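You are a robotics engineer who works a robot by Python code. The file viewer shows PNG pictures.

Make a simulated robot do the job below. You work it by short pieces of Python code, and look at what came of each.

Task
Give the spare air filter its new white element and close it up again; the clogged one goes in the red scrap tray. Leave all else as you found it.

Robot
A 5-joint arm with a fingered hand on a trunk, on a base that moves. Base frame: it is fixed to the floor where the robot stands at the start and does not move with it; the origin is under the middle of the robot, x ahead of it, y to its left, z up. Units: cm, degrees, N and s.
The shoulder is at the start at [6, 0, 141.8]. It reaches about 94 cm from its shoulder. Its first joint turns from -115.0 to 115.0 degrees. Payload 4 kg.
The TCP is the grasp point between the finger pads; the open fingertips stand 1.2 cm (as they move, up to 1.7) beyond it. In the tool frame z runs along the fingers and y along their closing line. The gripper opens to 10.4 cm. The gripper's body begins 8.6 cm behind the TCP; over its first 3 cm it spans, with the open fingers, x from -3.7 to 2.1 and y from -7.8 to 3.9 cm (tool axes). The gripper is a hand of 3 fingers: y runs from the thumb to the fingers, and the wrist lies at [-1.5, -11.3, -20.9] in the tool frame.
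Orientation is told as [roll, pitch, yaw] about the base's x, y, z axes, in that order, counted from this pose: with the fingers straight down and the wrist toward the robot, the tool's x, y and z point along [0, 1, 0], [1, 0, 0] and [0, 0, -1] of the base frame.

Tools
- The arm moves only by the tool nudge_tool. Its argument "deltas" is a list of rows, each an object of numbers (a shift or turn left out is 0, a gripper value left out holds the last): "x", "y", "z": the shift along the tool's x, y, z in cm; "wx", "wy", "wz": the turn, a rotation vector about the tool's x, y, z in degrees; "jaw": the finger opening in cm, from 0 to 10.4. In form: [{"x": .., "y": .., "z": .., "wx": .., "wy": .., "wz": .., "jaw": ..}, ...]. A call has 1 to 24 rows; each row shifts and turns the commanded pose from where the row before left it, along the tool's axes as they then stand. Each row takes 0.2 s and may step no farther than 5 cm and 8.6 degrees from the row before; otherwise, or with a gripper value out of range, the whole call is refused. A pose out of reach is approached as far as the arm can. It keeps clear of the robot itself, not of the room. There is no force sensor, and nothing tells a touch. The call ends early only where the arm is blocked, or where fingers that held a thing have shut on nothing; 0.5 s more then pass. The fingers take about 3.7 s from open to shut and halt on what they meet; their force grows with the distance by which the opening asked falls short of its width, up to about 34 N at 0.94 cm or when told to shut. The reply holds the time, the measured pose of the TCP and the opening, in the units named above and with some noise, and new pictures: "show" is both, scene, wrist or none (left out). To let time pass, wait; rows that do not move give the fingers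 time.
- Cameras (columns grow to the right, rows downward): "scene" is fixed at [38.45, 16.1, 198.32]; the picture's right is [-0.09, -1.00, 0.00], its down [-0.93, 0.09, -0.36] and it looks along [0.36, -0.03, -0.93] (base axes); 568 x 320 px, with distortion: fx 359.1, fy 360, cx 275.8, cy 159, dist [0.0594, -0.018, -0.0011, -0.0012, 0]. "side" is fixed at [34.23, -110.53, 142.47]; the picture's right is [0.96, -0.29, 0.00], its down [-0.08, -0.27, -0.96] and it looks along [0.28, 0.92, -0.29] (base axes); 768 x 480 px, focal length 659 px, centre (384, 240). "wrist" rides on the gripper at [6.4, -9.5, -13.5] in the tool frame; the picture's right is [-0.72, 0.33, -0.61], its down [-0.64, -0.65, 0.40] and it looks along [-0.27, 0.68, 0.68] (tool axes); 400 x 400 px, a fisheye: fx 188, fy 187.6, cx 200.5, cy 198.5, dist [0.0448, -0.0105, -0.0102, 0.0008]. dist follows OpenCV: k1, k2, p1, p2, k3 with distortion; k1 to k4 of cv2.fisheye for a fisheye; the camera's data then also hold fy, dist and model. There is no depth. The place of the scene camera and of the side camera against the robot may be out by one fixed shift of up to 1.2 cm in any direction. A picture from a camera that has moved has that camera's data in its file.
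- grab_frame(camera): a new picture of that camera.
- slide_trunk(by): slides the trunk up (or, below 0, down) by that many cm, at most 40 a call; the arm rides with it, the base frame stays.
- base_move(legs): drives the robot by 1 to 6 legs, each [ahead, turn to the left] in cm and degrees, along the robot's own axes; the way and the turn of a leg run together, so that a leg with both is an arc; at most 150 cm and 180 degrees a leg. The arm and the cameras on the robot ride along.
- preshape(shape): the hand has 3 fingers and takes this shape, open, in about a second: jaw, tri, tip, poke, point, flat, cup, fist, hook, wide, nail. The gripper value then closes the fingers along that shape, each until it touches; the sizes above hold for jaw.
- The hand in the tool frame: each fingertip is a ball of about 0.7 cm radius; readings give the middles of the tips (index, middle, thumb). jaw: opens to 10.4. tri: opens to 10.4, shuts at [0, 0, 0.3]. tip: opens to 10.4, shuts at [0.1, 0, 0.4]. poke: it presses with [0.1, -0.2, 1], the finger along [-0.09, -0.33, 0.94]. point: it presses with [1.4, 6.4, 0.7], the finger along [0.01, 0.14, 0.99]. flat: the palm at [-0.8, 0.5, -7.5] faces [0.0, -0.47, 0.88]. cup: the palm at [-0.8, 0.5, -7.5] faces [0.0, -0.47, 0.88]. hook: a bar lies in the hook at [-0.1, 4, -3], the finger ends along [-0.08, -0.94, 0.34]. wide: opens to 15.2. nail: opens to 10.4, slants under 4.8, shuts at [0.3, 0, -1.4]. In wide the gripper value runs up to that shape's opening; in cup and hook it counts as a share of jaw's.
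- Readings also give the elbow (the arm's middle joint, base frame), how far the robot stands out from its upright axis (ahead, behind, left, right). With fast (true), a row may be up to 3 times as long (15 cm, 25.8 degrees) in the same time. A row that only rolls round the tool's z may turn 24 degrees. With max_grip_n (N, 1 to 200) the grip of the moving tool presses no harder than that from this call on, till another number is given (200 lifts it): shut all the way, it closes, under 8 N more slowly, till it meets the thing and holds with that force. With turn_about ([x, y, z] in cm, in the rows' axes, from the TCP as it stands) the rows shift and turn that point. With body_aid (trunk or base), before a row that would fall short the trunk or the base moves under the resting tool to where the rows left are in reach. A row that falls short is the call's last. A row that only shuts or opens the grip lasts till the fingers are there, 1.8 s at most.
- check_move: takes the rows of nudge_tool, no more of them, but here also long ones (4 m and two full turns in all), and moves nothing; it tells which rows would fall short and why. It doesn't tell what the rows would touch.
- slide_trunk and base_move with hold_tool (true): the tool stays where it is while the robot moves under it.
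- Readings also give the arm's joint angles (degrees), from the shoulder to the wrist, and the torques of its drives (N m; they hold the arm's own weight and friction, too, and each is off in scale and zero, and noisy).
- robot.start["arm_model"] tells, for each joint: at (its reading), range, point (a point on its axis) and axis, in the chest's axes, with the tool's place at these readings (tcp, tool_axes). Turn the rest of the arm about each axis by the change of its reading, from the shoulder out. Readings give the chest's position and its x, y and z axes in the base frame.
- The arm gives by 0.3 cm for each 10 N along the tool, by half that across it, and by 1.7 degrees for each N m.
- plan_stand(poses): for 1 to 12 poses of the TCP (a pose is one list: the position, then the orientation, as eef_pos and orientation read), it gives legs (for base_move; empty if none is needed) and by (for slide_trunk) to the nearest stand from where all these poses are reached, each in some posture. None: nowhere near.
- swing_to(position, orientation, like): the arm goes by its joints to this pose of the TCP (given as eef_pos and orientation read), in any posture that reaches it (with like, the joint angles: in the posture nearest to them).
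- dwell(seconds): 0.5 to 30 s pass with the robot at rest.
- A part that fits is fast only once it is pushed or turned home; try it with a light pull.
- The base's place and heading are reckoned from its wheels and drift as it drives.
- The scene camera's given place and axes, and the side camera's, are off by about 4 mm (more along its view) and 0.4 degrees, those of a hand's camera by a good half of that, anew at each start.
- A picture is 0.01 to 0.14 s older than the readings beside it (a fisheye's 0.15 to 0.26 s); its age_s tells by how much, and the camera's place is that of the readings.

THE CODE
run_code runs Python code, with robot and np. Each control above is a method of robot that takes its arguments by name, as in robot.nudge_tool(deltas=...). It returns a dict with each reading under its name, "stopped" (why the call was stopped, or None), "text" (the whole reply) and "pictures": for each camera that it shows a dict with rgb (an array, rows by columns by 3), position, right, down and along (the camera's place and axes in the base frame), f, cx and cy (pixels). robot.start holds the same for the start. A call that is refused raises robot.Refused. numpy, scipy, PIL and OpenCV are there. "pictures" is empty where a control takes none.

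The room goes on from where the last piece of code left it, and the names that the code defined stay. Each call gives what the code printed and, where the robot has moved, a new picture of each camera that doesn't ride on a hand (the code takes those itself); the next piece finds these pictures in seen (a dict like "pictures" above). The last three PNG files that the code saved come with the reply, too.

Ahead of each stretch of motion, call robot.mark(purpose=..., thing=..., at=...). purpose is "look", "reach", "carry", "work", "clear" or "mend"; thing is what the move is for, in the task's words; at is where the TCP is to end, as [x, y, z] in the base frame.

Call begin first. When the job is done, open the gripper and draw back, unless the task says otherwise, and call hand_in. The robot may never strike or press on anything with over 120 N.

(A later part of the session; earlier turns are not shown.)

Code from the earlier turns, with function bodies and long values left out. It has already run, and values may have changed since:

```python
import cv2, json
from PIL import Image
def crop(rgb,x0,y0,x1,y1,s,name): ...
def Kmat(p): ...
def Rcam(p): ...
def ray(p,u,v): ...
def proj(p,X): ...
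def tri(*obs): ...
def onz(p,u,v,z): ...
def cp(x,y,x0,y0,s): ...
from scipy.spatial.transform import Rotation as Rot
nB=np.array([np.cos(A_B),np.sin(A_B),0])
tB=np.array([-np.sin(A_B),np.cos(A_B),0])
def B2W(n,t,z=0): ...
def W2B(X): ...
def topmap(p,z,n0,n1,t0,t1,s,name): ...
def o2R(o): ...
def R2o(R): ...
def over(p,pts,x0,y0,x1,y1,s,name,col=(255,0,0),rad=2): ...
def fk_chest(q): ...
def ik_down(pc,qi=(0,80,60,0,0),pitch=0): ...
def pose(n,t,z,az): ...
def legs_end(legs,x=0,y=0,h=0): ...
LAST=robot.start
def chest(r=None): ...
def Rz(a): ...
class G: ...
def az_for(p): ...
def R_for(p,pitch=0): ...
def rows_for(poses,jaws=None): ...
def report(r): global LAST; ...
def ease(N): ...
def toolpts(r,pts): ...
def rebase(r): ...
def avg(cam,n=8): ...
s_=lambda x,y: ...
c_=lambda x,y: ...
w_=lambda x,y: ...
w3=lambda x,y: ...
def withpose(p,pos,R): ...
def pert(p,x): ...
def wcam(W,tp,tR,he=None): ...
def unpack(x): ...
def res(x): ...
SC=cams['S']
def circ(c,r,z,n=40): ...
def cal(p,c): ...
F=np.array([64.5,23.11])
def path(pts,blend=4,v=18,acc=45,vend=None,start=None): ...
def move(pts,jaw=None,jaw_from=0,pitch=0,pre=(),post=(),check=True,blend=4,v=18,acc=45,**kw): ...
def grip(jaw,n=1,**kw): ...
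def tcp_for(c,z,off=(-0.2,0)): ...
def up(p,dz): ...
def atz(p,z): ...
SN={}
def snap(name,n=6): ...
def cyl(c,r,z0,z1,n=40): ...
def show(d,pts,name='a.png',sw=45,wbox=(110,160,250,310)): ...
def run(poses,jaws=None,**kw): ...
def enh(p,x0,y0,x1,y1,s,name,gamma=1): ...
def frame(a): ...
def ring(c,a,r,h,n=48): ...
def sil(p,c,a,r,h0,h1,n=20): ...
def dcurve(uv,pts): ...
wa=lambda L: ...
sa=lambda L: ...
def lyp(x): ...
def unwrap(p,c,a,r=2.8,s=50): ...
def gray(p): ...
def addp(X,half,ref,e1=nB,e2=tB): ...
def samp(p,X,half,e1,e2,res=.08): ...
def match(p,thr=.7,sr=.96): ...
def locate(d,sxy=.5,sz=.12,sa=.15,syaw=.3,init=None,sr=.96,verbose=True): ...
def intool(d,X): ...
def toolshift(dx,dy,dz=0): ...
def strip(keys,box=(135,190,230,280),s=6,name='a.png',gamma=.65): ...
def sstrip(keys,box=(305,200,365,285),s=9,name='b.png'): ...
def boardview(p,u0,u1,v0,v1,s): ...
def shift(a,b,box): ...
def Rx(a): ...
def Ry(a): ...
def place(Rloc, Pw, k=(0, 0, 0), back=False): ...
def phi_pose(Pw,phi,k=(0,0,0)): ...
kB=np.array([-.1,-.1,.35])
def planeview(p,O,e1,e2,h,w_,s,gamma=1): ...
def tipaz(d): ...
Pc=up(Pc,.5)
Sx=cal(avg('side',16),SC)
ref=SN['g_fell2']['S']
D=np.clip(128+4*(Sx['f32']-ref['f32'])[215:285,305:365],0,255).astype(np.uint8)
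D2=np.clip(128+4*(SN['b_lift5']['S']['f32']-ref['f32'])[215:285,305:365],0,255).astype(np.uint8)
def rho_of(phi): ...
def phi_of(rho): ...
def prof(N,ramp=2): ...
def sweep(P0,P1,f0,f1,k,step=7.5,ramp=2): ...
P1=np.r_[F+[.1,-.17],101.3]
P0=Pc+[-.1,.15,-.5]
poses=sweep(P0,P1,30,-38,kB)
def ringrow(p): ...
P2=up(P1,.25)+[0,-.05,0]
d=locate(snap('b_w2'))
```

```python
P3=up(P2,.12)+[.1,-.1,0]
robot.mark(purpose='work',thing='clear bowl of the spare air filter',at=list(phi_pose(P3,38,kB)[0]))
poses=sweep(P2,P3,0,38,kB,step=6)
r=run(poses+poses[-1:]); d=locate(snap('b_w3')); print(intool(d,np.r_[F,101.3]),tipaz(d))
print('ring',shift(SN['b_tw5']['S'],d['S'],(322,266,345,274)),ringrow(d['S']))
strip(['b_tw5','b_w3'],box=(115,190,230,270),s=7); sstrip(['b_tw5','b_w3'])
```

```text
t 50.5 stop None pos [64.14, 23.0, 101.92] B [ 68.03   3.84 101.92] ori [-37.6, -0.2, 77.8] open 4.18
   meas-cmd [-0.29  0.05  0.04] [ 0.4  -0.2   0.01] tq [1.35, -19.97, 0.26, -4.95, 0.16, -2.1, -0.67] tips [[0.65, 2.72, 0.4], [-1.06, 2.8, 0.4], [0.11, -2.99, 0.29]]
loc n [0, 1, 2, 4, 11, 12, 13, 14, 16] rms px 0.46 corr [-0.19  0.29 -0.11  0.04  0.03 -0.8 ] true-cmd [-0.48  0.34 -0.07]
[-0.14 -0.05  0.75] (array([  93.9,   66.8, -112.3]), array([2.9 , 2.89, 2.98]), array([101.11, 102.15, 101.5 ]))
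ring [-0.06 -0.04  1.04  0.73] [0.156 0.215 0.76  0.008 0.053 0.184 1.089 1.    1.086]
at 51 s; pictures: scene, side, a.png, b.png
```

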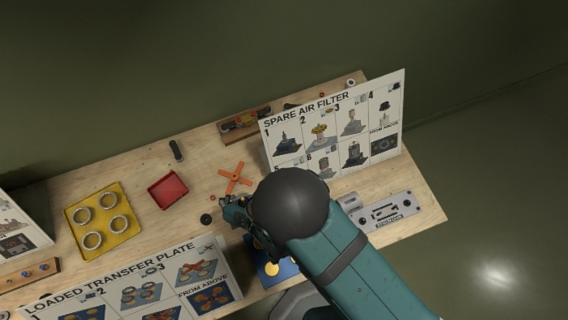

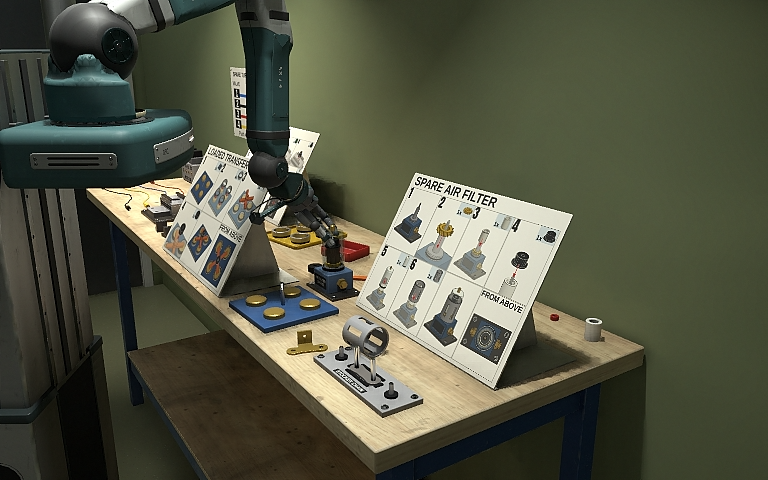

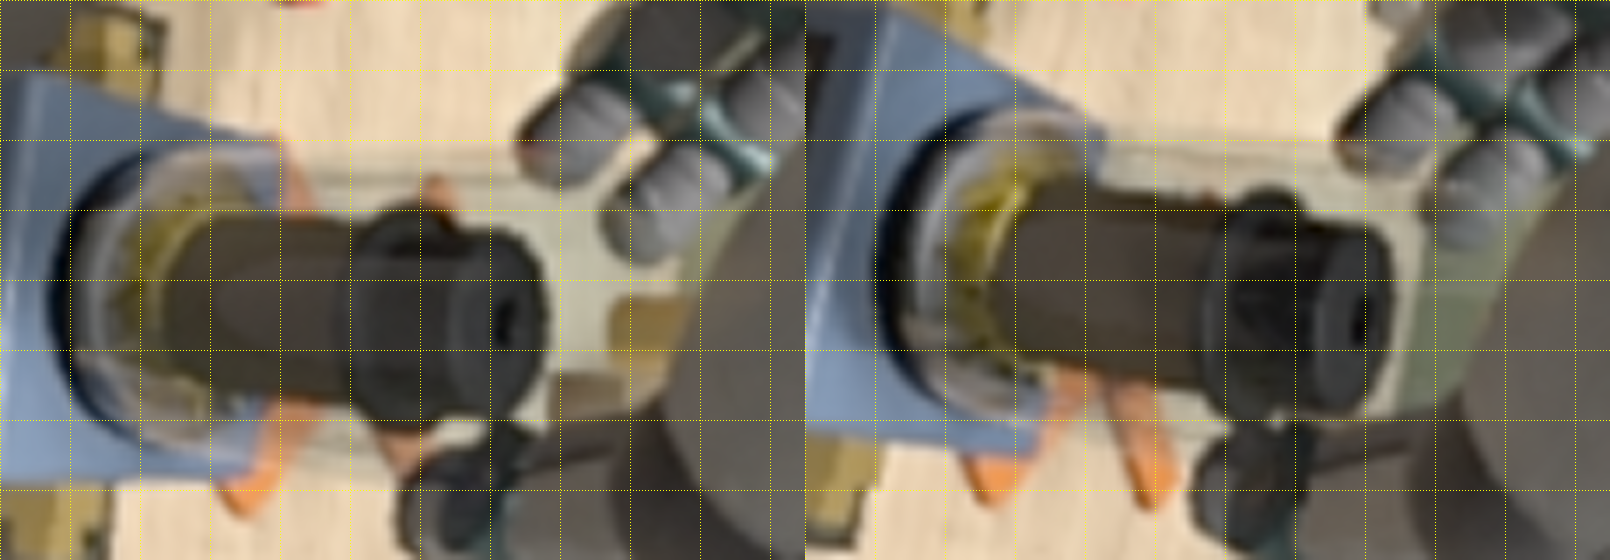

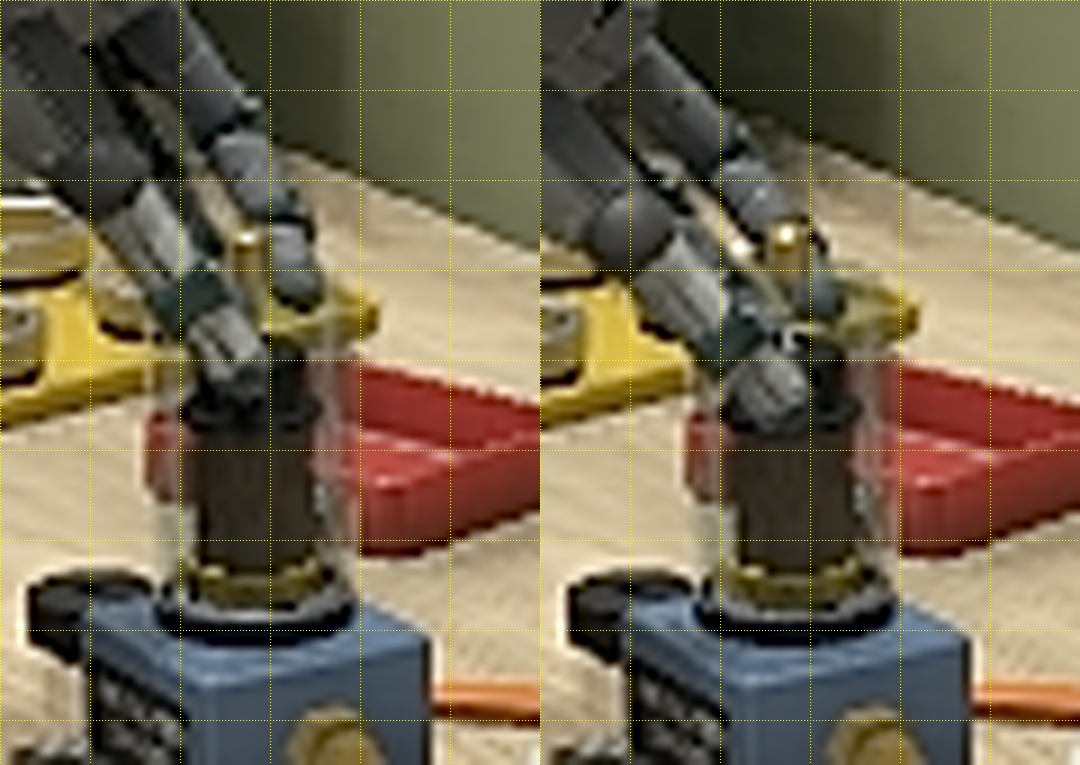

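```python
for k in ('g_fell2','b_w1','b_w3','b_grip2','b_w2'):
    f=SN[k]['S']['f32']; print(k); print((f[222:234,331:335,0].mean(1)).round(0),(f[222:234,331:335,2].mean(1)).round(0))
ims=[cv2.resize(SN[k]['S']['rgb'][218:280,318:350],None,fx=14,fy=14,interpolation=cv2.INTER_NEAREST) for k in ('g_fell2','b_w1','b_w2','b_w3')]
Image.fromarray(((np.hstack(ims)/255)**.7*255).astype(np.uint8)).save('a.png')
d=SN['b_w3']; show(d,np.vstack([circ(F,2.4,94.9),circ(F,2.4,95.3),circ(F,2.3,103.1)]),'b.png')
```

```text
g_fell2
[128. 139. 171. 101. 193.  63.  80.  83.  82.  88.  84.  84.] [ 85.  89. 115.  37. 137.   9.  22.  25.  26.  35.  34.  35.]
b_w1
[ 32.  25.  67. 111. 192.  59.  75.  78.  78.  87.  84.  84.] [ 35.  20.  40.  57. 136.   4.  20.  24.  25.  35.  35.  35.]
b_w3
[ 92.  88.  48. 166. 150.  75.  84.  84.  82.  62.  53.  61.] [ 75.  70.  19. 113.  92.  15.  30.  33.  42.  40.  41.  49.]
b_grip2
[138. 136. 154. 114.  36.  74.  59.  61.  57.  80.  90.  86.] [ 94.  87. 103.  62.   0.  27.  17.  17.  14.  30.  40.  36.]
b_w2
[132. 133. 152.  89. 113.  50.  58.  57.  52.  84.  85.  84.] [ 88.  84. 100.  32.  54.   9.  15.  15.  13.  37.  38.  38.]
at 51 s; pictures: a.png, b.png
```

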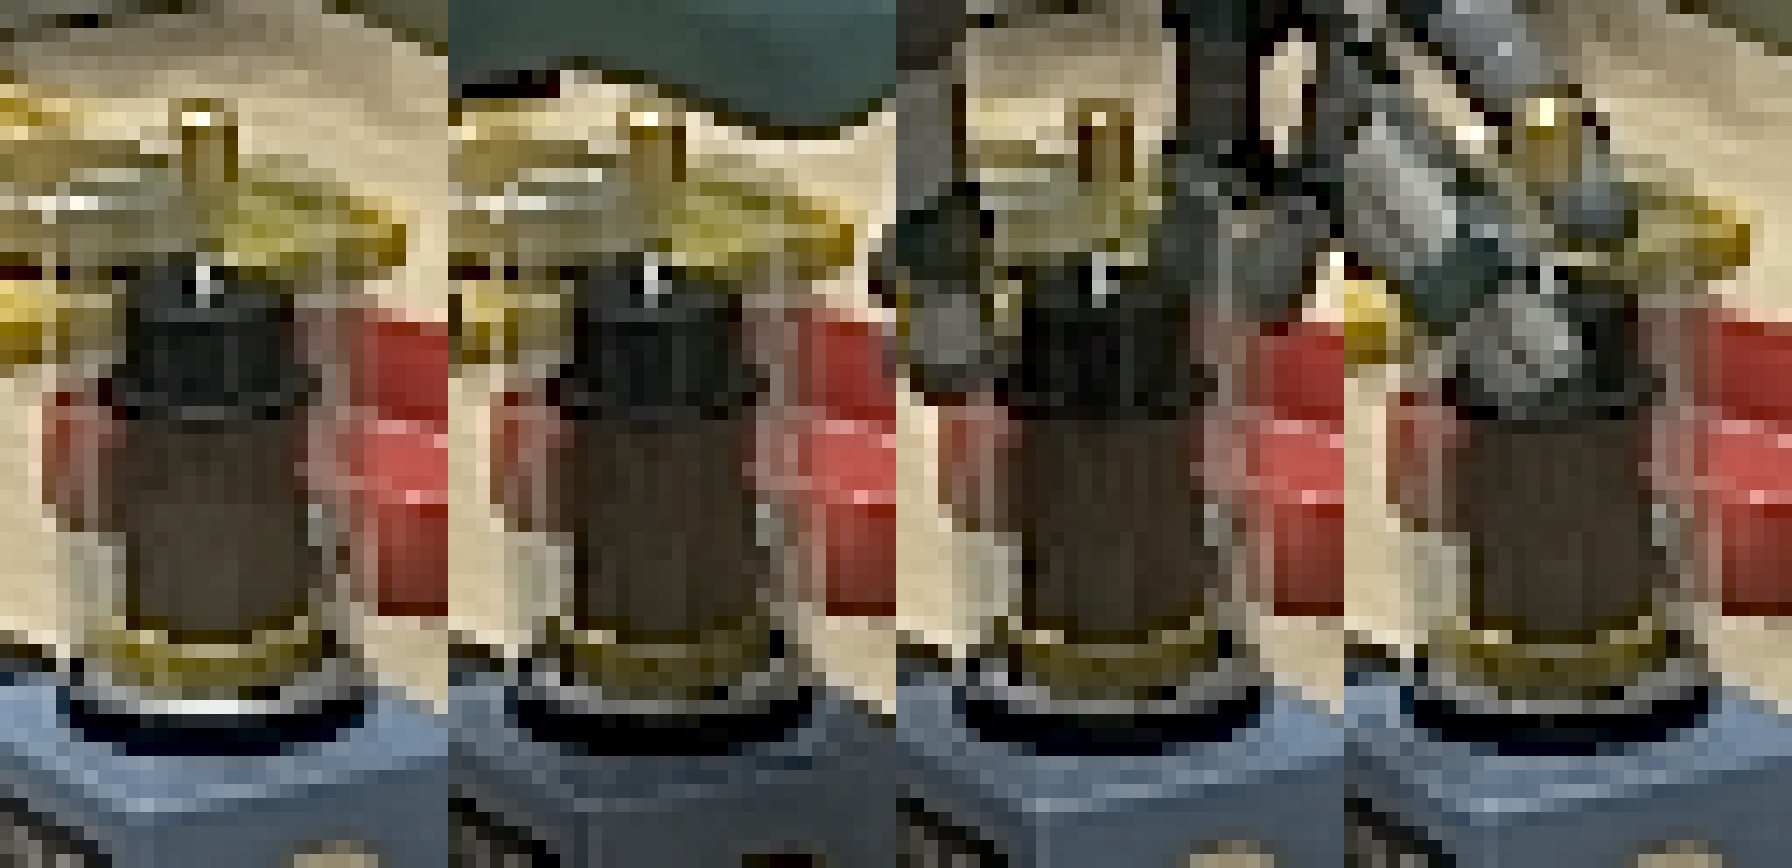

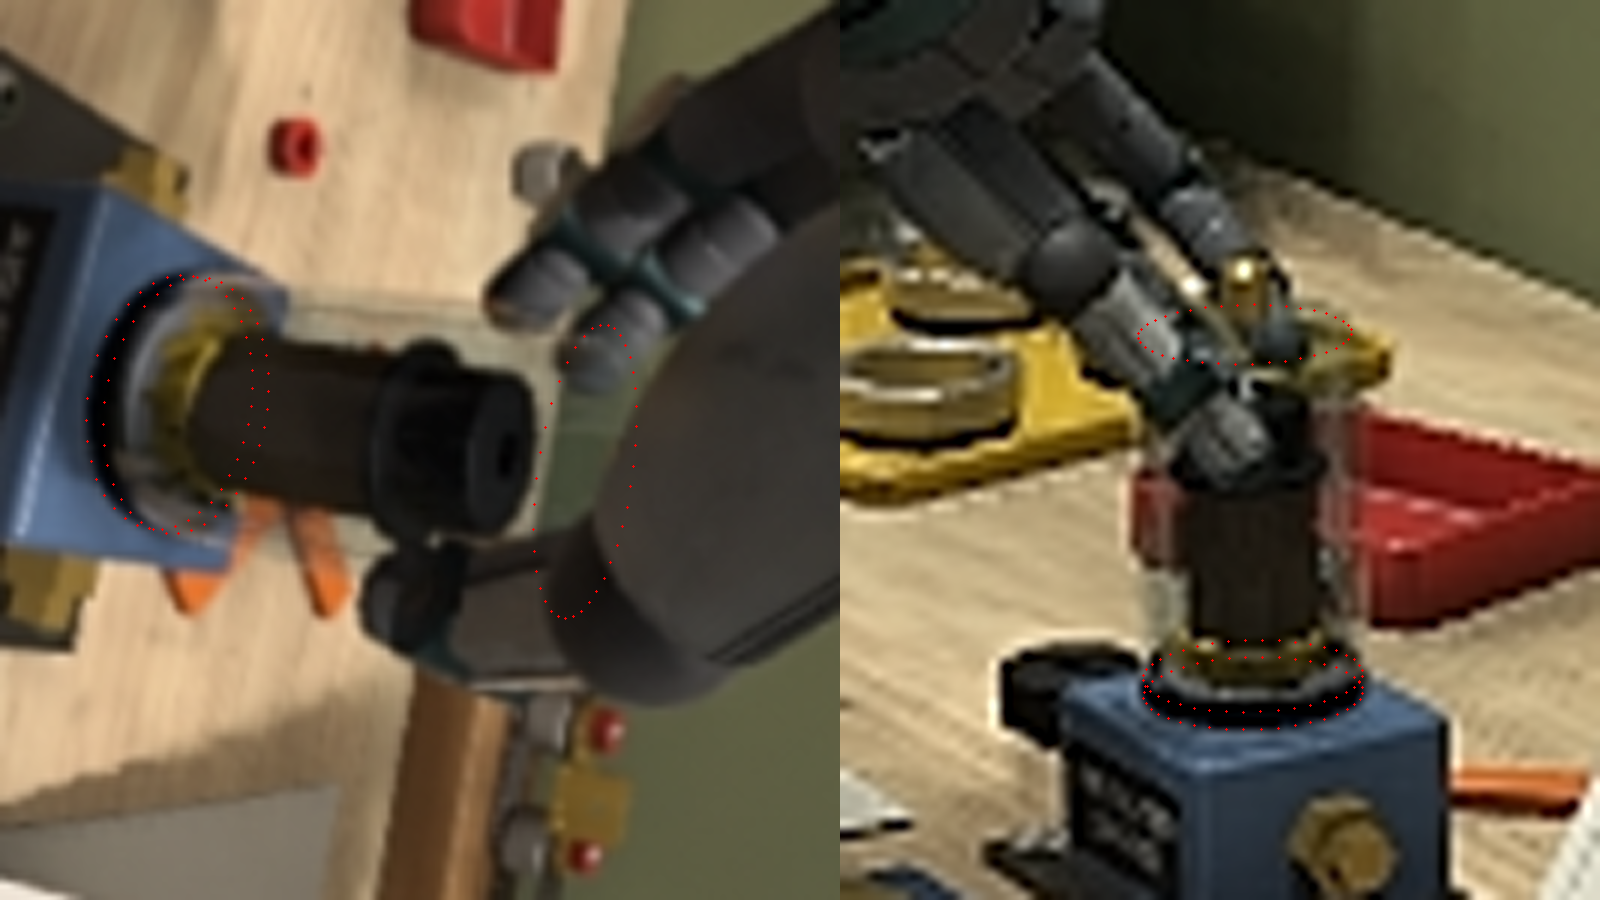

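```python
ST={'bowl':117.}
def ringshift(p): return shift(SN['b_w3']['S'],p,(322,265,345,274))
def rewind(P0,P1,f0,f1,k,jaw,wait=3):
    poses=[phi_pose(P0,f0,k)]*wait+sweep(P0,P1,f0,f1,k,step=8.3)
    return run(poses,[jaw]*len(poses))
def stroke(P0,P1,f0,f1,k,jaw,force,step=7.5,lead=.7):
    grip(jaw,max_grip_n=force)
    Pm=np.array(P0)+(np.array(P1)-P0)*[.3,.3,lead]
    poses=sweep(Pm,P1,f0,f1,k,step=step)
    return run(poses+poses[-1:])
robot.mark(purpose='work',thing='clear bowl of the spare air filter',at=list(phi_pose(P3,38,kB)[0]))
r=rewind(up(P3,-.15),P1,38,-38,kB,6.0); d=snap('b_x0',4); print(ringshift(d['S']),ringrow(d['S']))
P3=up(P1,.55)+[.12,-.17,0]
r=stroke(P1,P3,-38,38,kB,3.6,15); ST['bowl']+=88
d=locate(snap('b_x1')); print(intool(d,np.r_[F,101.3]),tipaz(d)); print(ringshift(d['S']),ringrow(d['S']))
strip(['b_w3','b_x1'],box=(115,190,230,270),s=7); sstrip(['b_w3','b_x1'])
```

```text
t 54.8 stop None pos [64.65, 22.84, 101.76] B [ 68.47   3.54 101.76] ori [38.2, 0.1, -7.6] open 5.92
   meas-cmd [-0.03  0.05  0.12] [ 0.2   0.1  -0.09] tq [-0.3, -17.21, 0.37, -1.55, 0.16, -1.04, -0.25] tips [[0.56, 3.69, 0.43], [-1.03, 3.73, 0.39], [-0.05, -3.86, 0.27]]
[-0.08  0.04  1.15  4.37] [0.362 0.592 1.506 0.023 0.035 0.114 1.12  1.    1.156]
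t 56.3 stop None pos [64.61, 22.87, 101.75] B [ 68.44   3.58 101.75] ori [38.1, 0.1, -7.4] open 4.23
   meas-cmd [-0.07  0.08  0.11] [0.1  0.1  0.11] tq [0.36, -18.33, 0.36, -2.18, 0.13, -1.0, -0.23] tips [[0.66, 2.59, 0.4], [-1.18, 2.61, 0.29], [-0.01, -3.11, 0.29]]
t 60.3 stop None pos [64.37, 23.22, 101.97] B [ 68.31   3.98 101.97] ori [-37.6, -0.5, 77.6] open 4.09
   meas-cmd [-0.08  0.29 -0.09] [ 0.4  -0.5  -0.16] tq [-0.22, -18.63, 0.31, -2.58, 0.18, -1.19, -0.48] tips [[0.66, 2.59, 0.4], [-1.05, 2.64, 0.4], [-0.03, -3.15, 0.31]]
loc n [0, 1, 2, 4, 11, 12, 13, 14] rms px 0.31 corr [-0.09  0.04 -0.05 -0.1   0.01 -0.15] true-cmd [-0.17  0.33 -0.15]
[ 0.18 -0.11  0.64] (array([  88.5,   60.6, -103.2]), array([2.75, 2.86, 3.05]), array([101.21, 102.26, 101.67]))
[-0.02 -0.06  0.98  0.5 ] [0.148 0.242 0.618 0.003 0.028 0.371 1.052 1.    1.058]
at 60 s; pictures: scene, side, a.png, b.png
```

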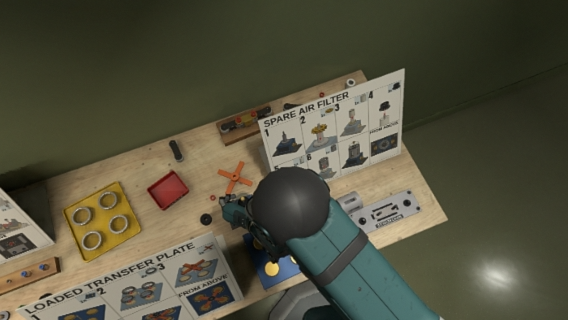

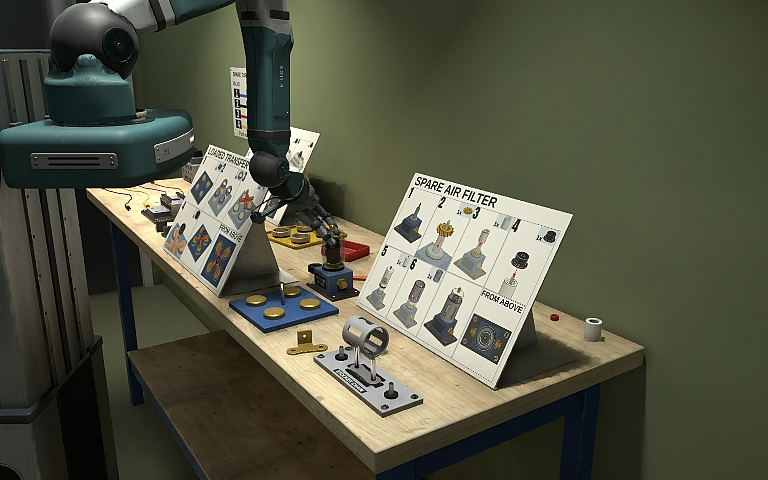

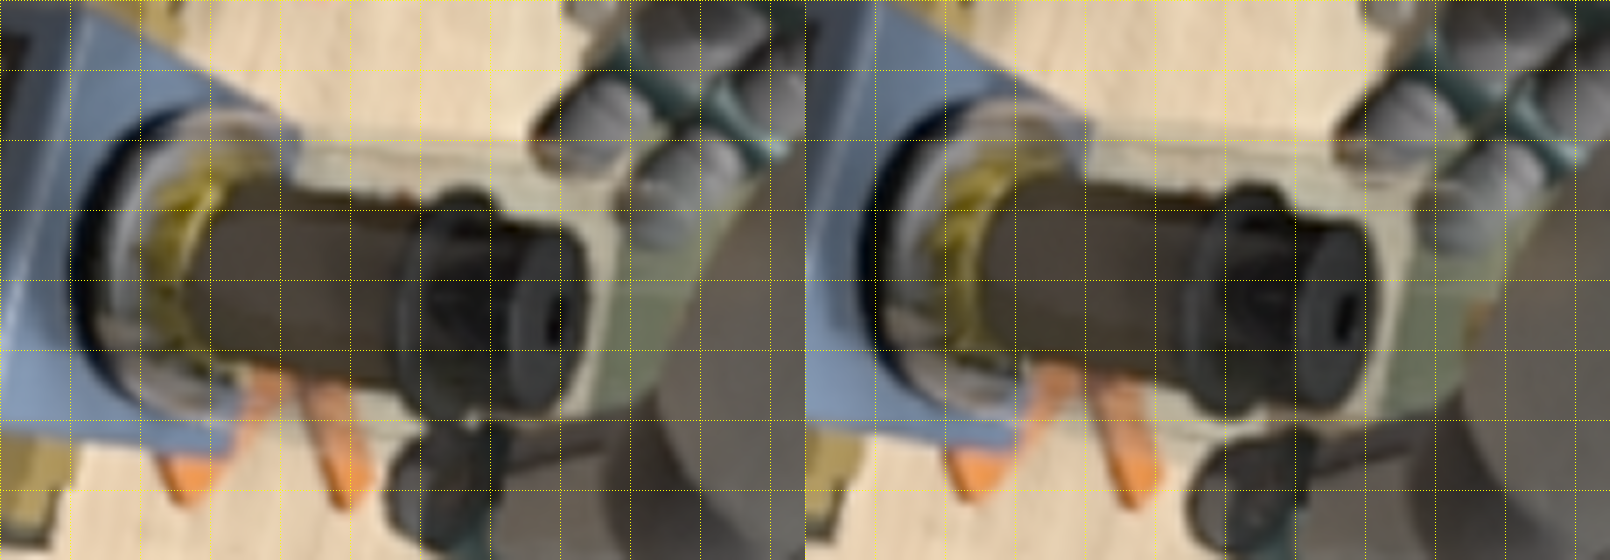

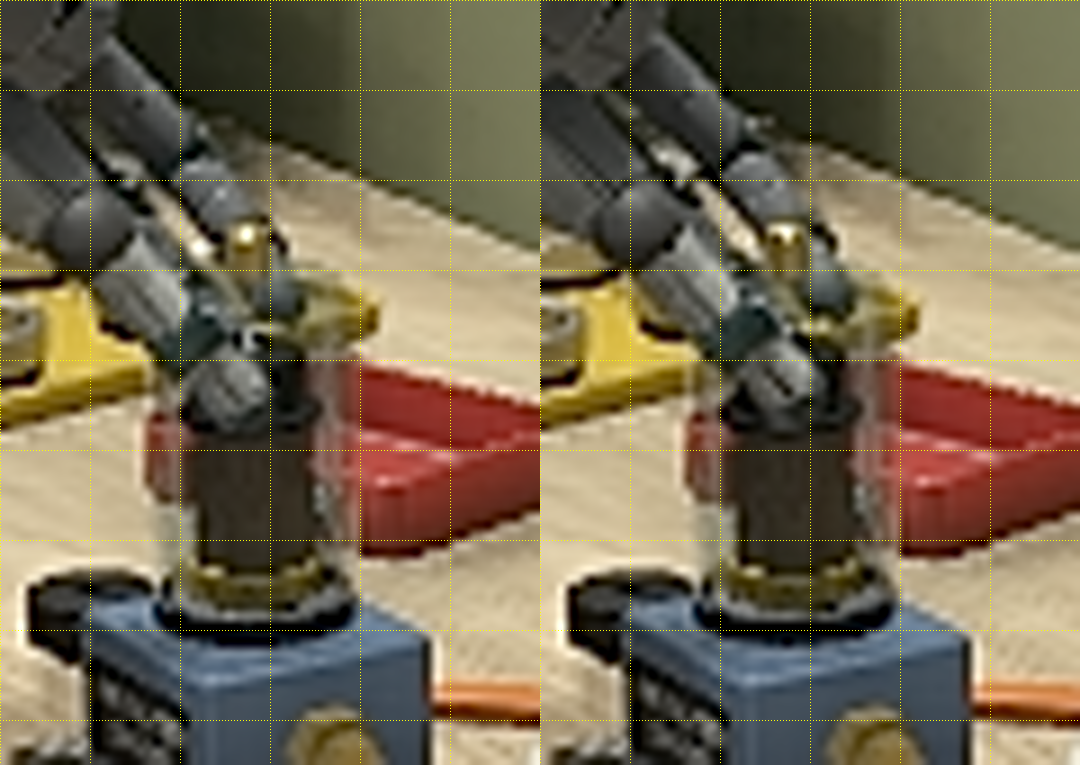

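```python
r=run([phi_pose(up(P3,z_),38,kB) for z_ in (.15,.35,.5,.5)])
d=locate(snap('b_x2')); print(intool(d,np.r_[F,101.3]),tipaz(d)); print(ringshift(d['S']),ringrow(d['S']))
strip(['b_x1','b_x2'],box=(115,190,230,270),s=7); sstrip(['b_x1','b_x2'])
```

```text
t 61.1 stop None pos [64.31, 23.17, 102.24] B [ 68.24   3.95 102.24] ori [-37.6, -0.2, 77.6] open 4.07
   meas-cmd [-0.14  0.24 -0.32] [ 0.4  -0.2  -0.16] tq [1.26, -22.54, 0.38, -4.67, 0.15, -2.56, -0.68] tips [[0.64, 2.63, 0.43], [-1.05, 2.64, 0.4], [0.17, -3.07, 0.26]]
loc n [0, 1, 2, 4, 11, 12, 13, 14, 16] rms px 0.52 corr [-0.    0.09 -0.13  0.04 -0.05 -0.12] true-cmd [-0.15  0.33 -0.46]
[ 0.32 -0.11  0.77] (array([  87.2,   60.2, -106.4]), array([2.78, 2.88, 2.97]), array([101.39, 102.44, 101.78]))
[-0.02 -0.06  0.98  0.46] [0.147 0.24  0.618 0.002 0.026 0.377 1.051 1.    1.056]
at 61 s; pictures: scene, side, a.png, b.png
```

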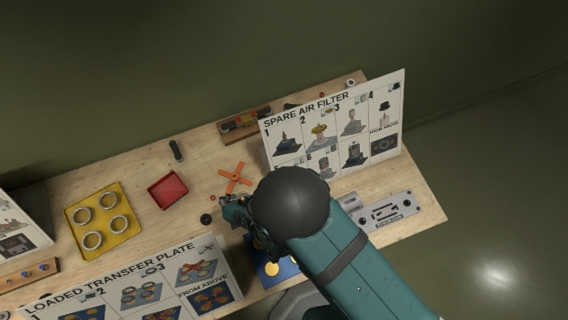

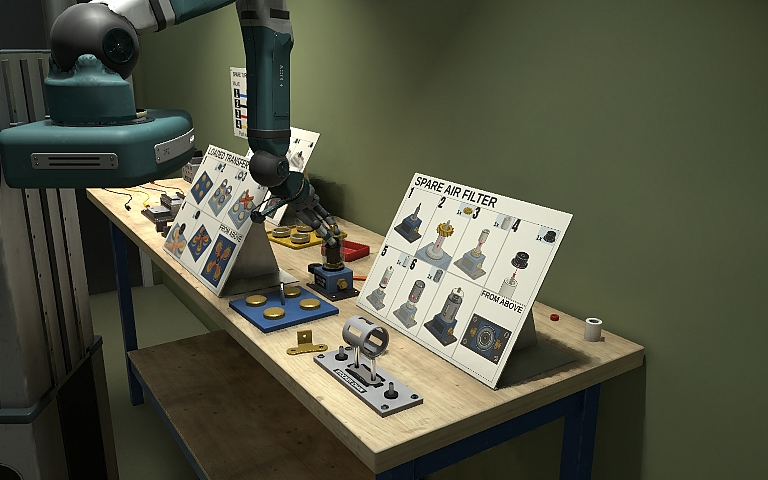

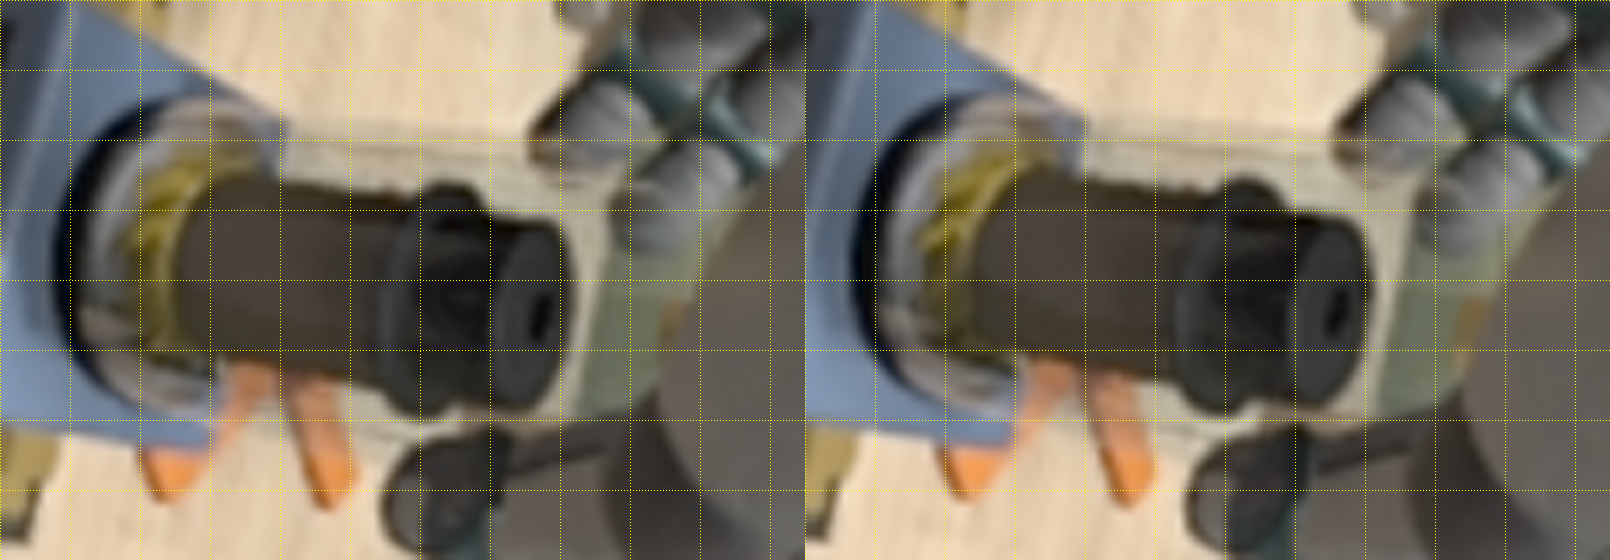

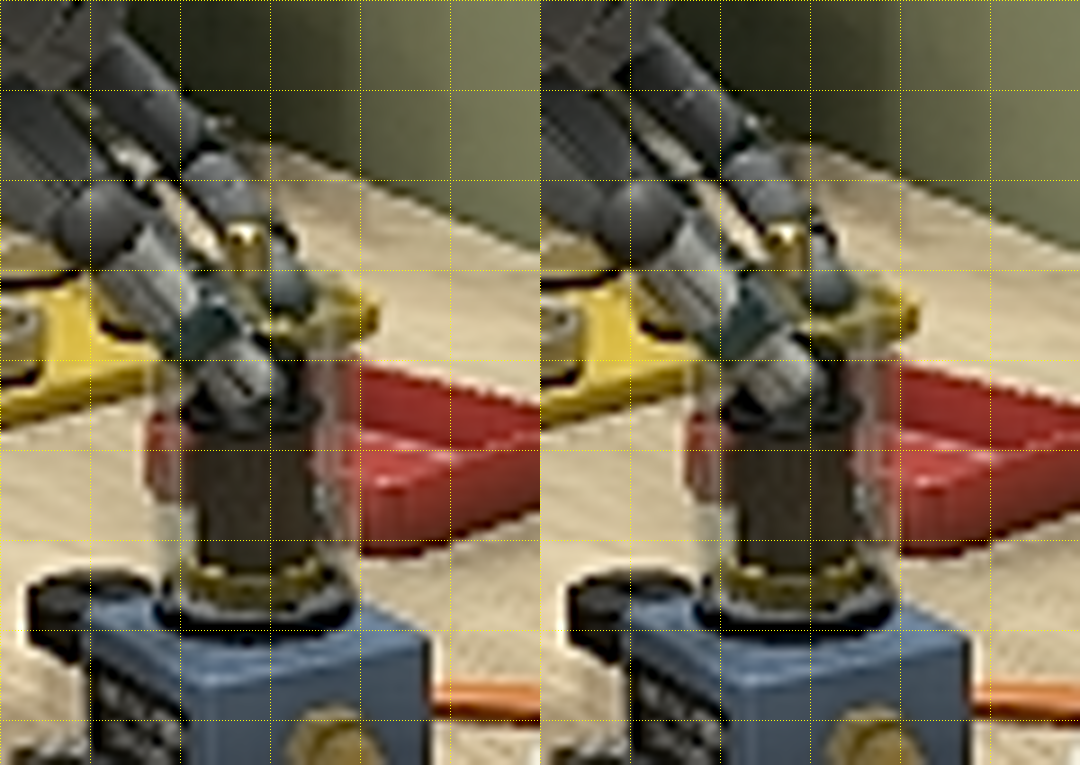

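```python
def stroke(P0,P1,f0,f1,k,jaw,force,step=7.5,endpull=0):
    grip(jaw,max_grip_n=force)
    poses=sweep(P0,P1,f0,f1,k,step=step); poses+=poses[-1:]; N=len(poses)
    poses=[(up(p,endpull*np.clip((i-(N-6))/4,0,1)),R) for i,(p,R) in enumerate(poses)]
    return run(poses)
robot.mark(purpose='work',thing='clear bowl of the spare air filter',at=list(phi_pose(P3,38,kB)[0]))
r=rewind(up(P3,.1),P1,38,-38,kB,6.0); d=snap('b_y0',4); print(ringrow(d['S']),shift(SN['b_w1']['S'],d['S'],(322,265,345,274)),shift(SN['b_w1']['S'],SN['b_x0']['S'],(322,265,345,274)))
print('nip',shift(SN['b_w1']['S'],d['S'],(329,224,337,232)),shift(SN['b_w1']['S'],SN['b_x0']['S'],(329,224,337,232)))
P3=up(P1,.35)+[.08,-.12,0]
r=stroke(P1,P3,-38,38,kB,3.6,13,endpull=.5); ST['bowl']+=88
d=locate(snap('b_y1')); print(intool(d,np.r_[F,101.3]),tipaz(d)); print(ringshift(d['S']),ringrow(d['S']))
strip(['b_x1','b_y1'],box=(115,190,230,270),s=7); sstrip(['b_w1','b_y0','b_y1'])
```

```text
t 65.3 stop None pos [64.69, 22.87, 101.56] B [ 68.52   3.56 101.56] ori [38.1, 0.3, -7.6] open 6.03
   meas-cmd [ 0.01  0.08 -0.08] [ 0.1   0.3  -0.09] tq [0.13, -18.16, 0.56, -1.33, 0.1, -1.04, -0.29] tips [[0.56, 3.65, 0.36], [-1.1, 3.69, 0.41], [-0.01, -3.98, 0.27]]
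[0.343 0.568 1.316 0.    0.007 0.355 1.075 1.    1.139] [-0.04 -0.08  0.96  0.68] [-0.04 -0.03  0.98  0.31]
nip [-0.14  0.39  0.95  3.78] [-0.07  0.05  1.02 -1.66]
t 66.3 stop None pos [64.55, 22.95, 101.5] B [ 68.41   3.67 101.5 ] ori [38.0, 0.2, -7.4] open 4.43
   meas-cmd [-0.13  0.16 -0.14] [0.   0.2  0.11] tq [0.74, -18.86, 0.35, -2.87, 0.1, -1.3, -0.19] tips [[0.6, 2.72, 0.29], [-1.14, 2.77, 0.34], [0.02, -2.94, 0.32]]
t 70.0 stop None pos [64.21, 23.05, 102.01] B [ 68.11   3.86 102.01] ori [-37.4, -0.1, 77.7] open 4.2
   meas-cmd [-0.2   0.07 -0.35] [ 0.6  -0.1  -0.13] tq [0.61, -23.32, 0.3, -5.67, 0.13, -2.88, -0.55] tips [[0.57, 2.83, 0.33], [-1.02, 2.79, 0.24], [0.26, -2.98, 0.3]]
loc n [0, 1, 2, 4, 11, 12, 13, 14, 16] rms px 0.5 corr [-0.08  0.17 -0.13  0.01 -0.   -0.36] true-cmd [-0.29  0.24 -0.48]
[ 0.05 -0.02  0.7 ] (array([  90. ,   65.9, -110.6]), array([2.92, 2.87, 2.99]), array([101.28, 102.32, 101.48]))
[-0.01 -0.13  0.97  1.24] [0.15  0.27  0.381 0.008 0.01  0.518 1.039 1.    1.083]
at 70 s; pictures: scene, side, a.png, b.png
```

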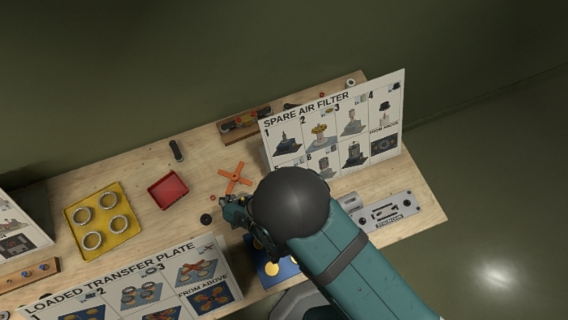

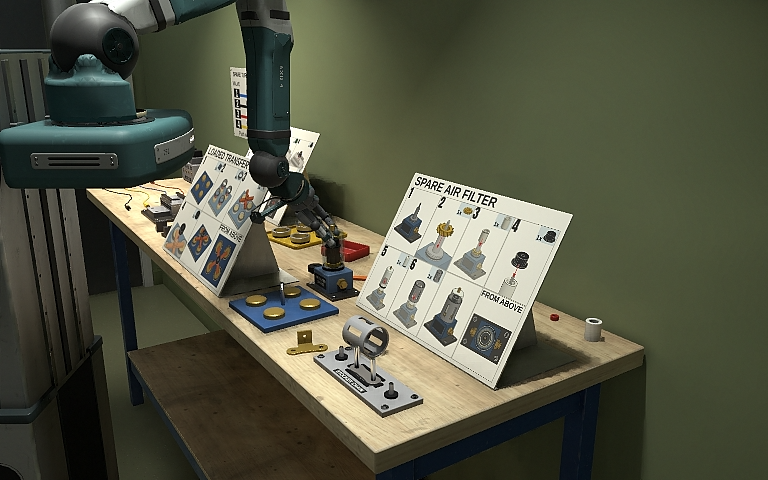

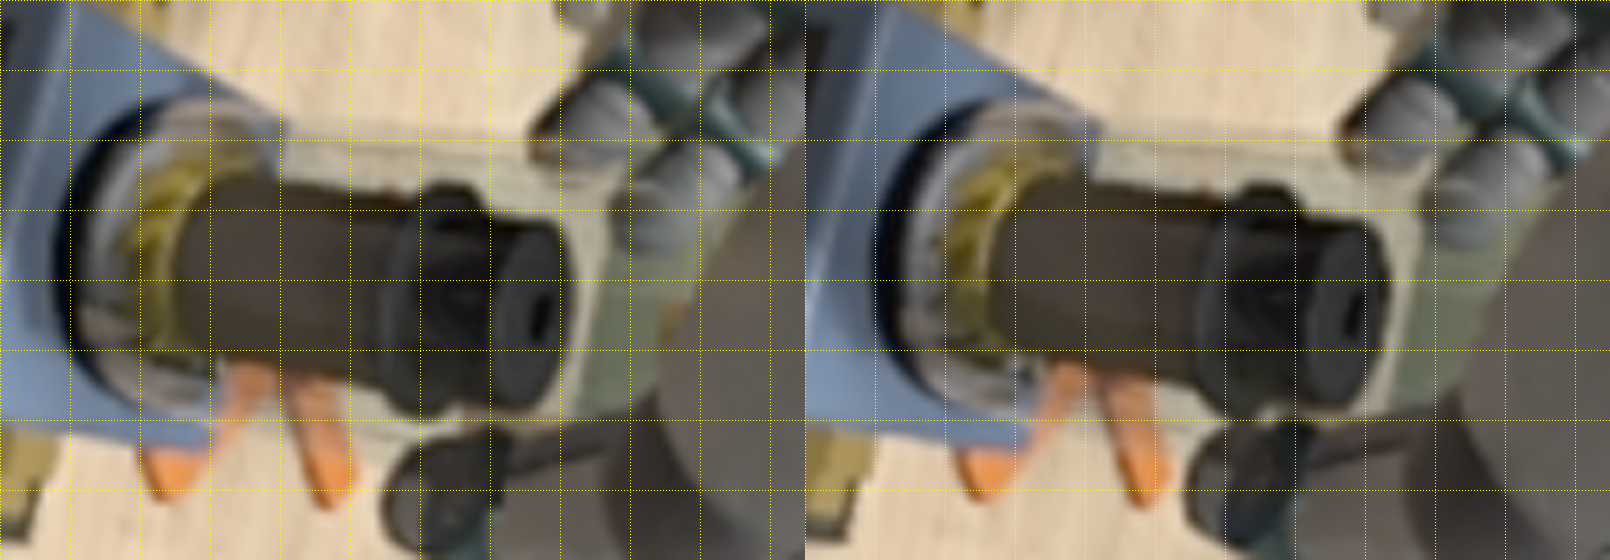

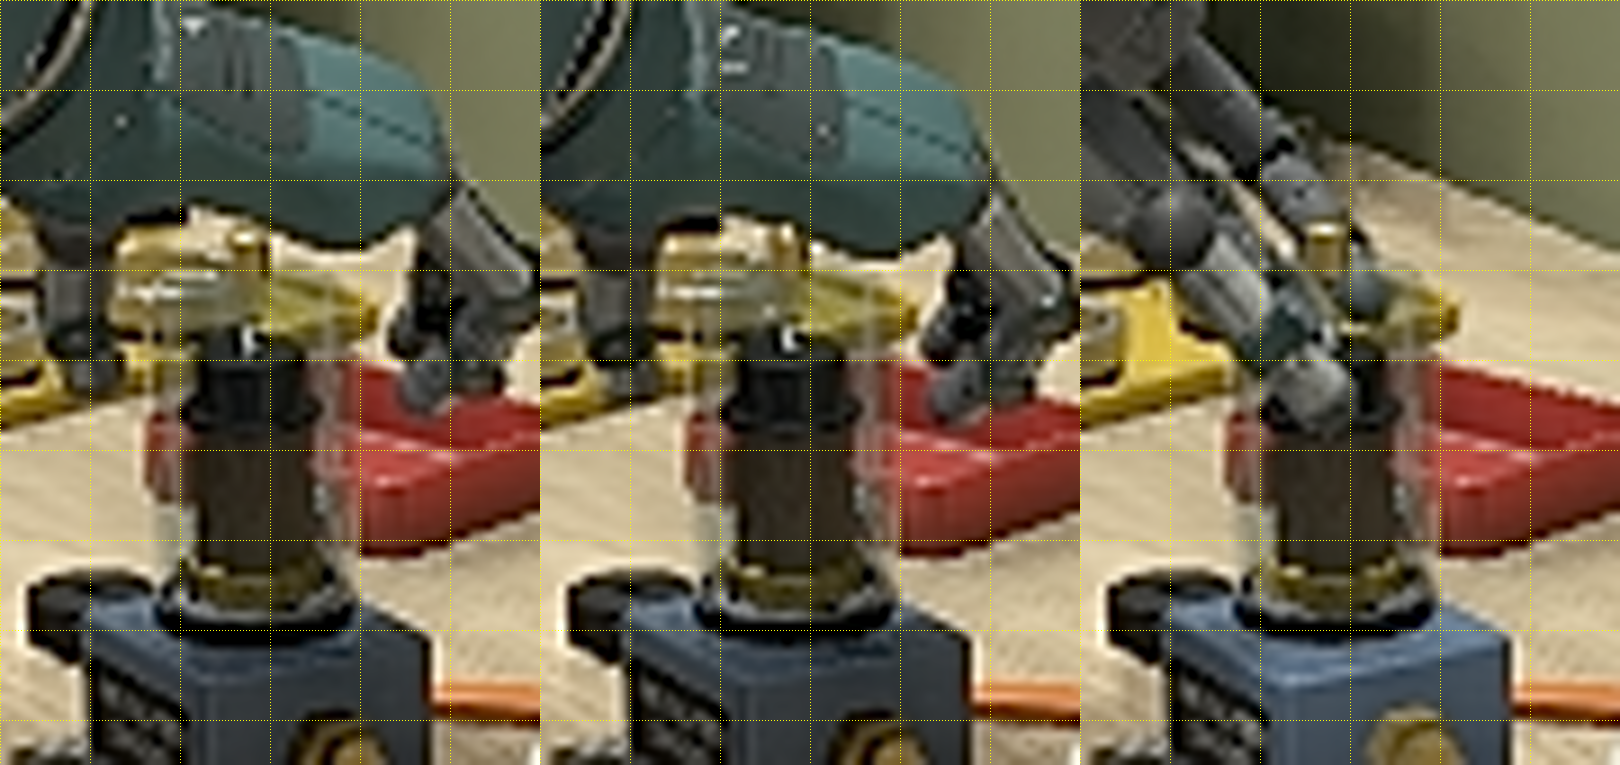

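```python
for k in ('b_x0','b_y0'): locate(SN[k])
ims=[]
for k in ('b_w1','b_x0','b_y0'):
    a=planeview(SN[k]['W'],np.r_[F,104.4],nB,-tB,1.5,2,120,.7); b=planeview(SN[k]['W'],np.r_[F,101.7],nB,-tB,2,2,120,.45)
    for im in (a,b): im[im.shape[0]//2,::3]=(255,0,0); im[::3,im.shape[1]//2]=(255,0,0)
    ims.append(np.vstack([a,b]))
Image.fromarray(np.hstack(ims)).save('a.png')
def unwrap2(p,c,r,z0,z1,az0,az1,s=90,gamma=.6):
    H,T=np.meshgrid(np.arange(z1,z0,-1/s),np.arange(np.radians(az0),np.radians(az1),1/s/r),indexing='ij')
    X=np.stack([c[0]+r*np.cos(T),c[1]+r*np.sin(T),H],-1); uv=proj(p,X.reshape(-1,3)).reshape(*H.shape,2).astype(np.float32)
    im=np.clip(cv2.remap(p['f32'].astype(np.float32),uv[...,0],uv[...,1],cv2.INTER_CUBIC),0,255); return ((im/255)**gamma*255).astype(np.uint8)
ims=[]
for k in ('b_tw5','b_w3','b_x1','b_y1'):
    v=SN[k]['W']['position'][:2]-F; a0=np.degrees(np.arctan2(v[1],v[0]))
    im=unwrap2(SN[k]['W'],F,2.35,93,104,a0-50,a0+50,90); im[::90,::4]=(255,0,0); ims.append(im[:,:360])
Image.fromarray(np.hstack(ims)).save('b.png')
ims=[cv2.resize(SN[k]['S']['rgb'][218:280,318:350],None,fx=14,fy=14,interpolation=cv2.INTER_NEAREST) for k in ('g_fell2','b_w3','b_x1','b_y1')]
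Image.fromarray(((np.hstack(ims)/255)**.7*255).astype(np.uint8)).save('c.png')
```

```text
loc n [0, 1, 3, 4, 8, 11, 12, 13, 14, 15, 16] rms px 0.37 corr [-0.04  0.11 -0.18 -0.01 -0.02  0.4 ] true-cmd [-0.07  0.16 -0.05]
loc n [0, 3, 4, 8, 11, 12, 13, 14, 15, 16] rms px 0.34 corr [-0.17  0.12 -0.1  -0.12  0.04  0.65] true-cmd [-0.17  0.2  -0.18]
at 70 s; pictures: a.png, b.png, c.png
```

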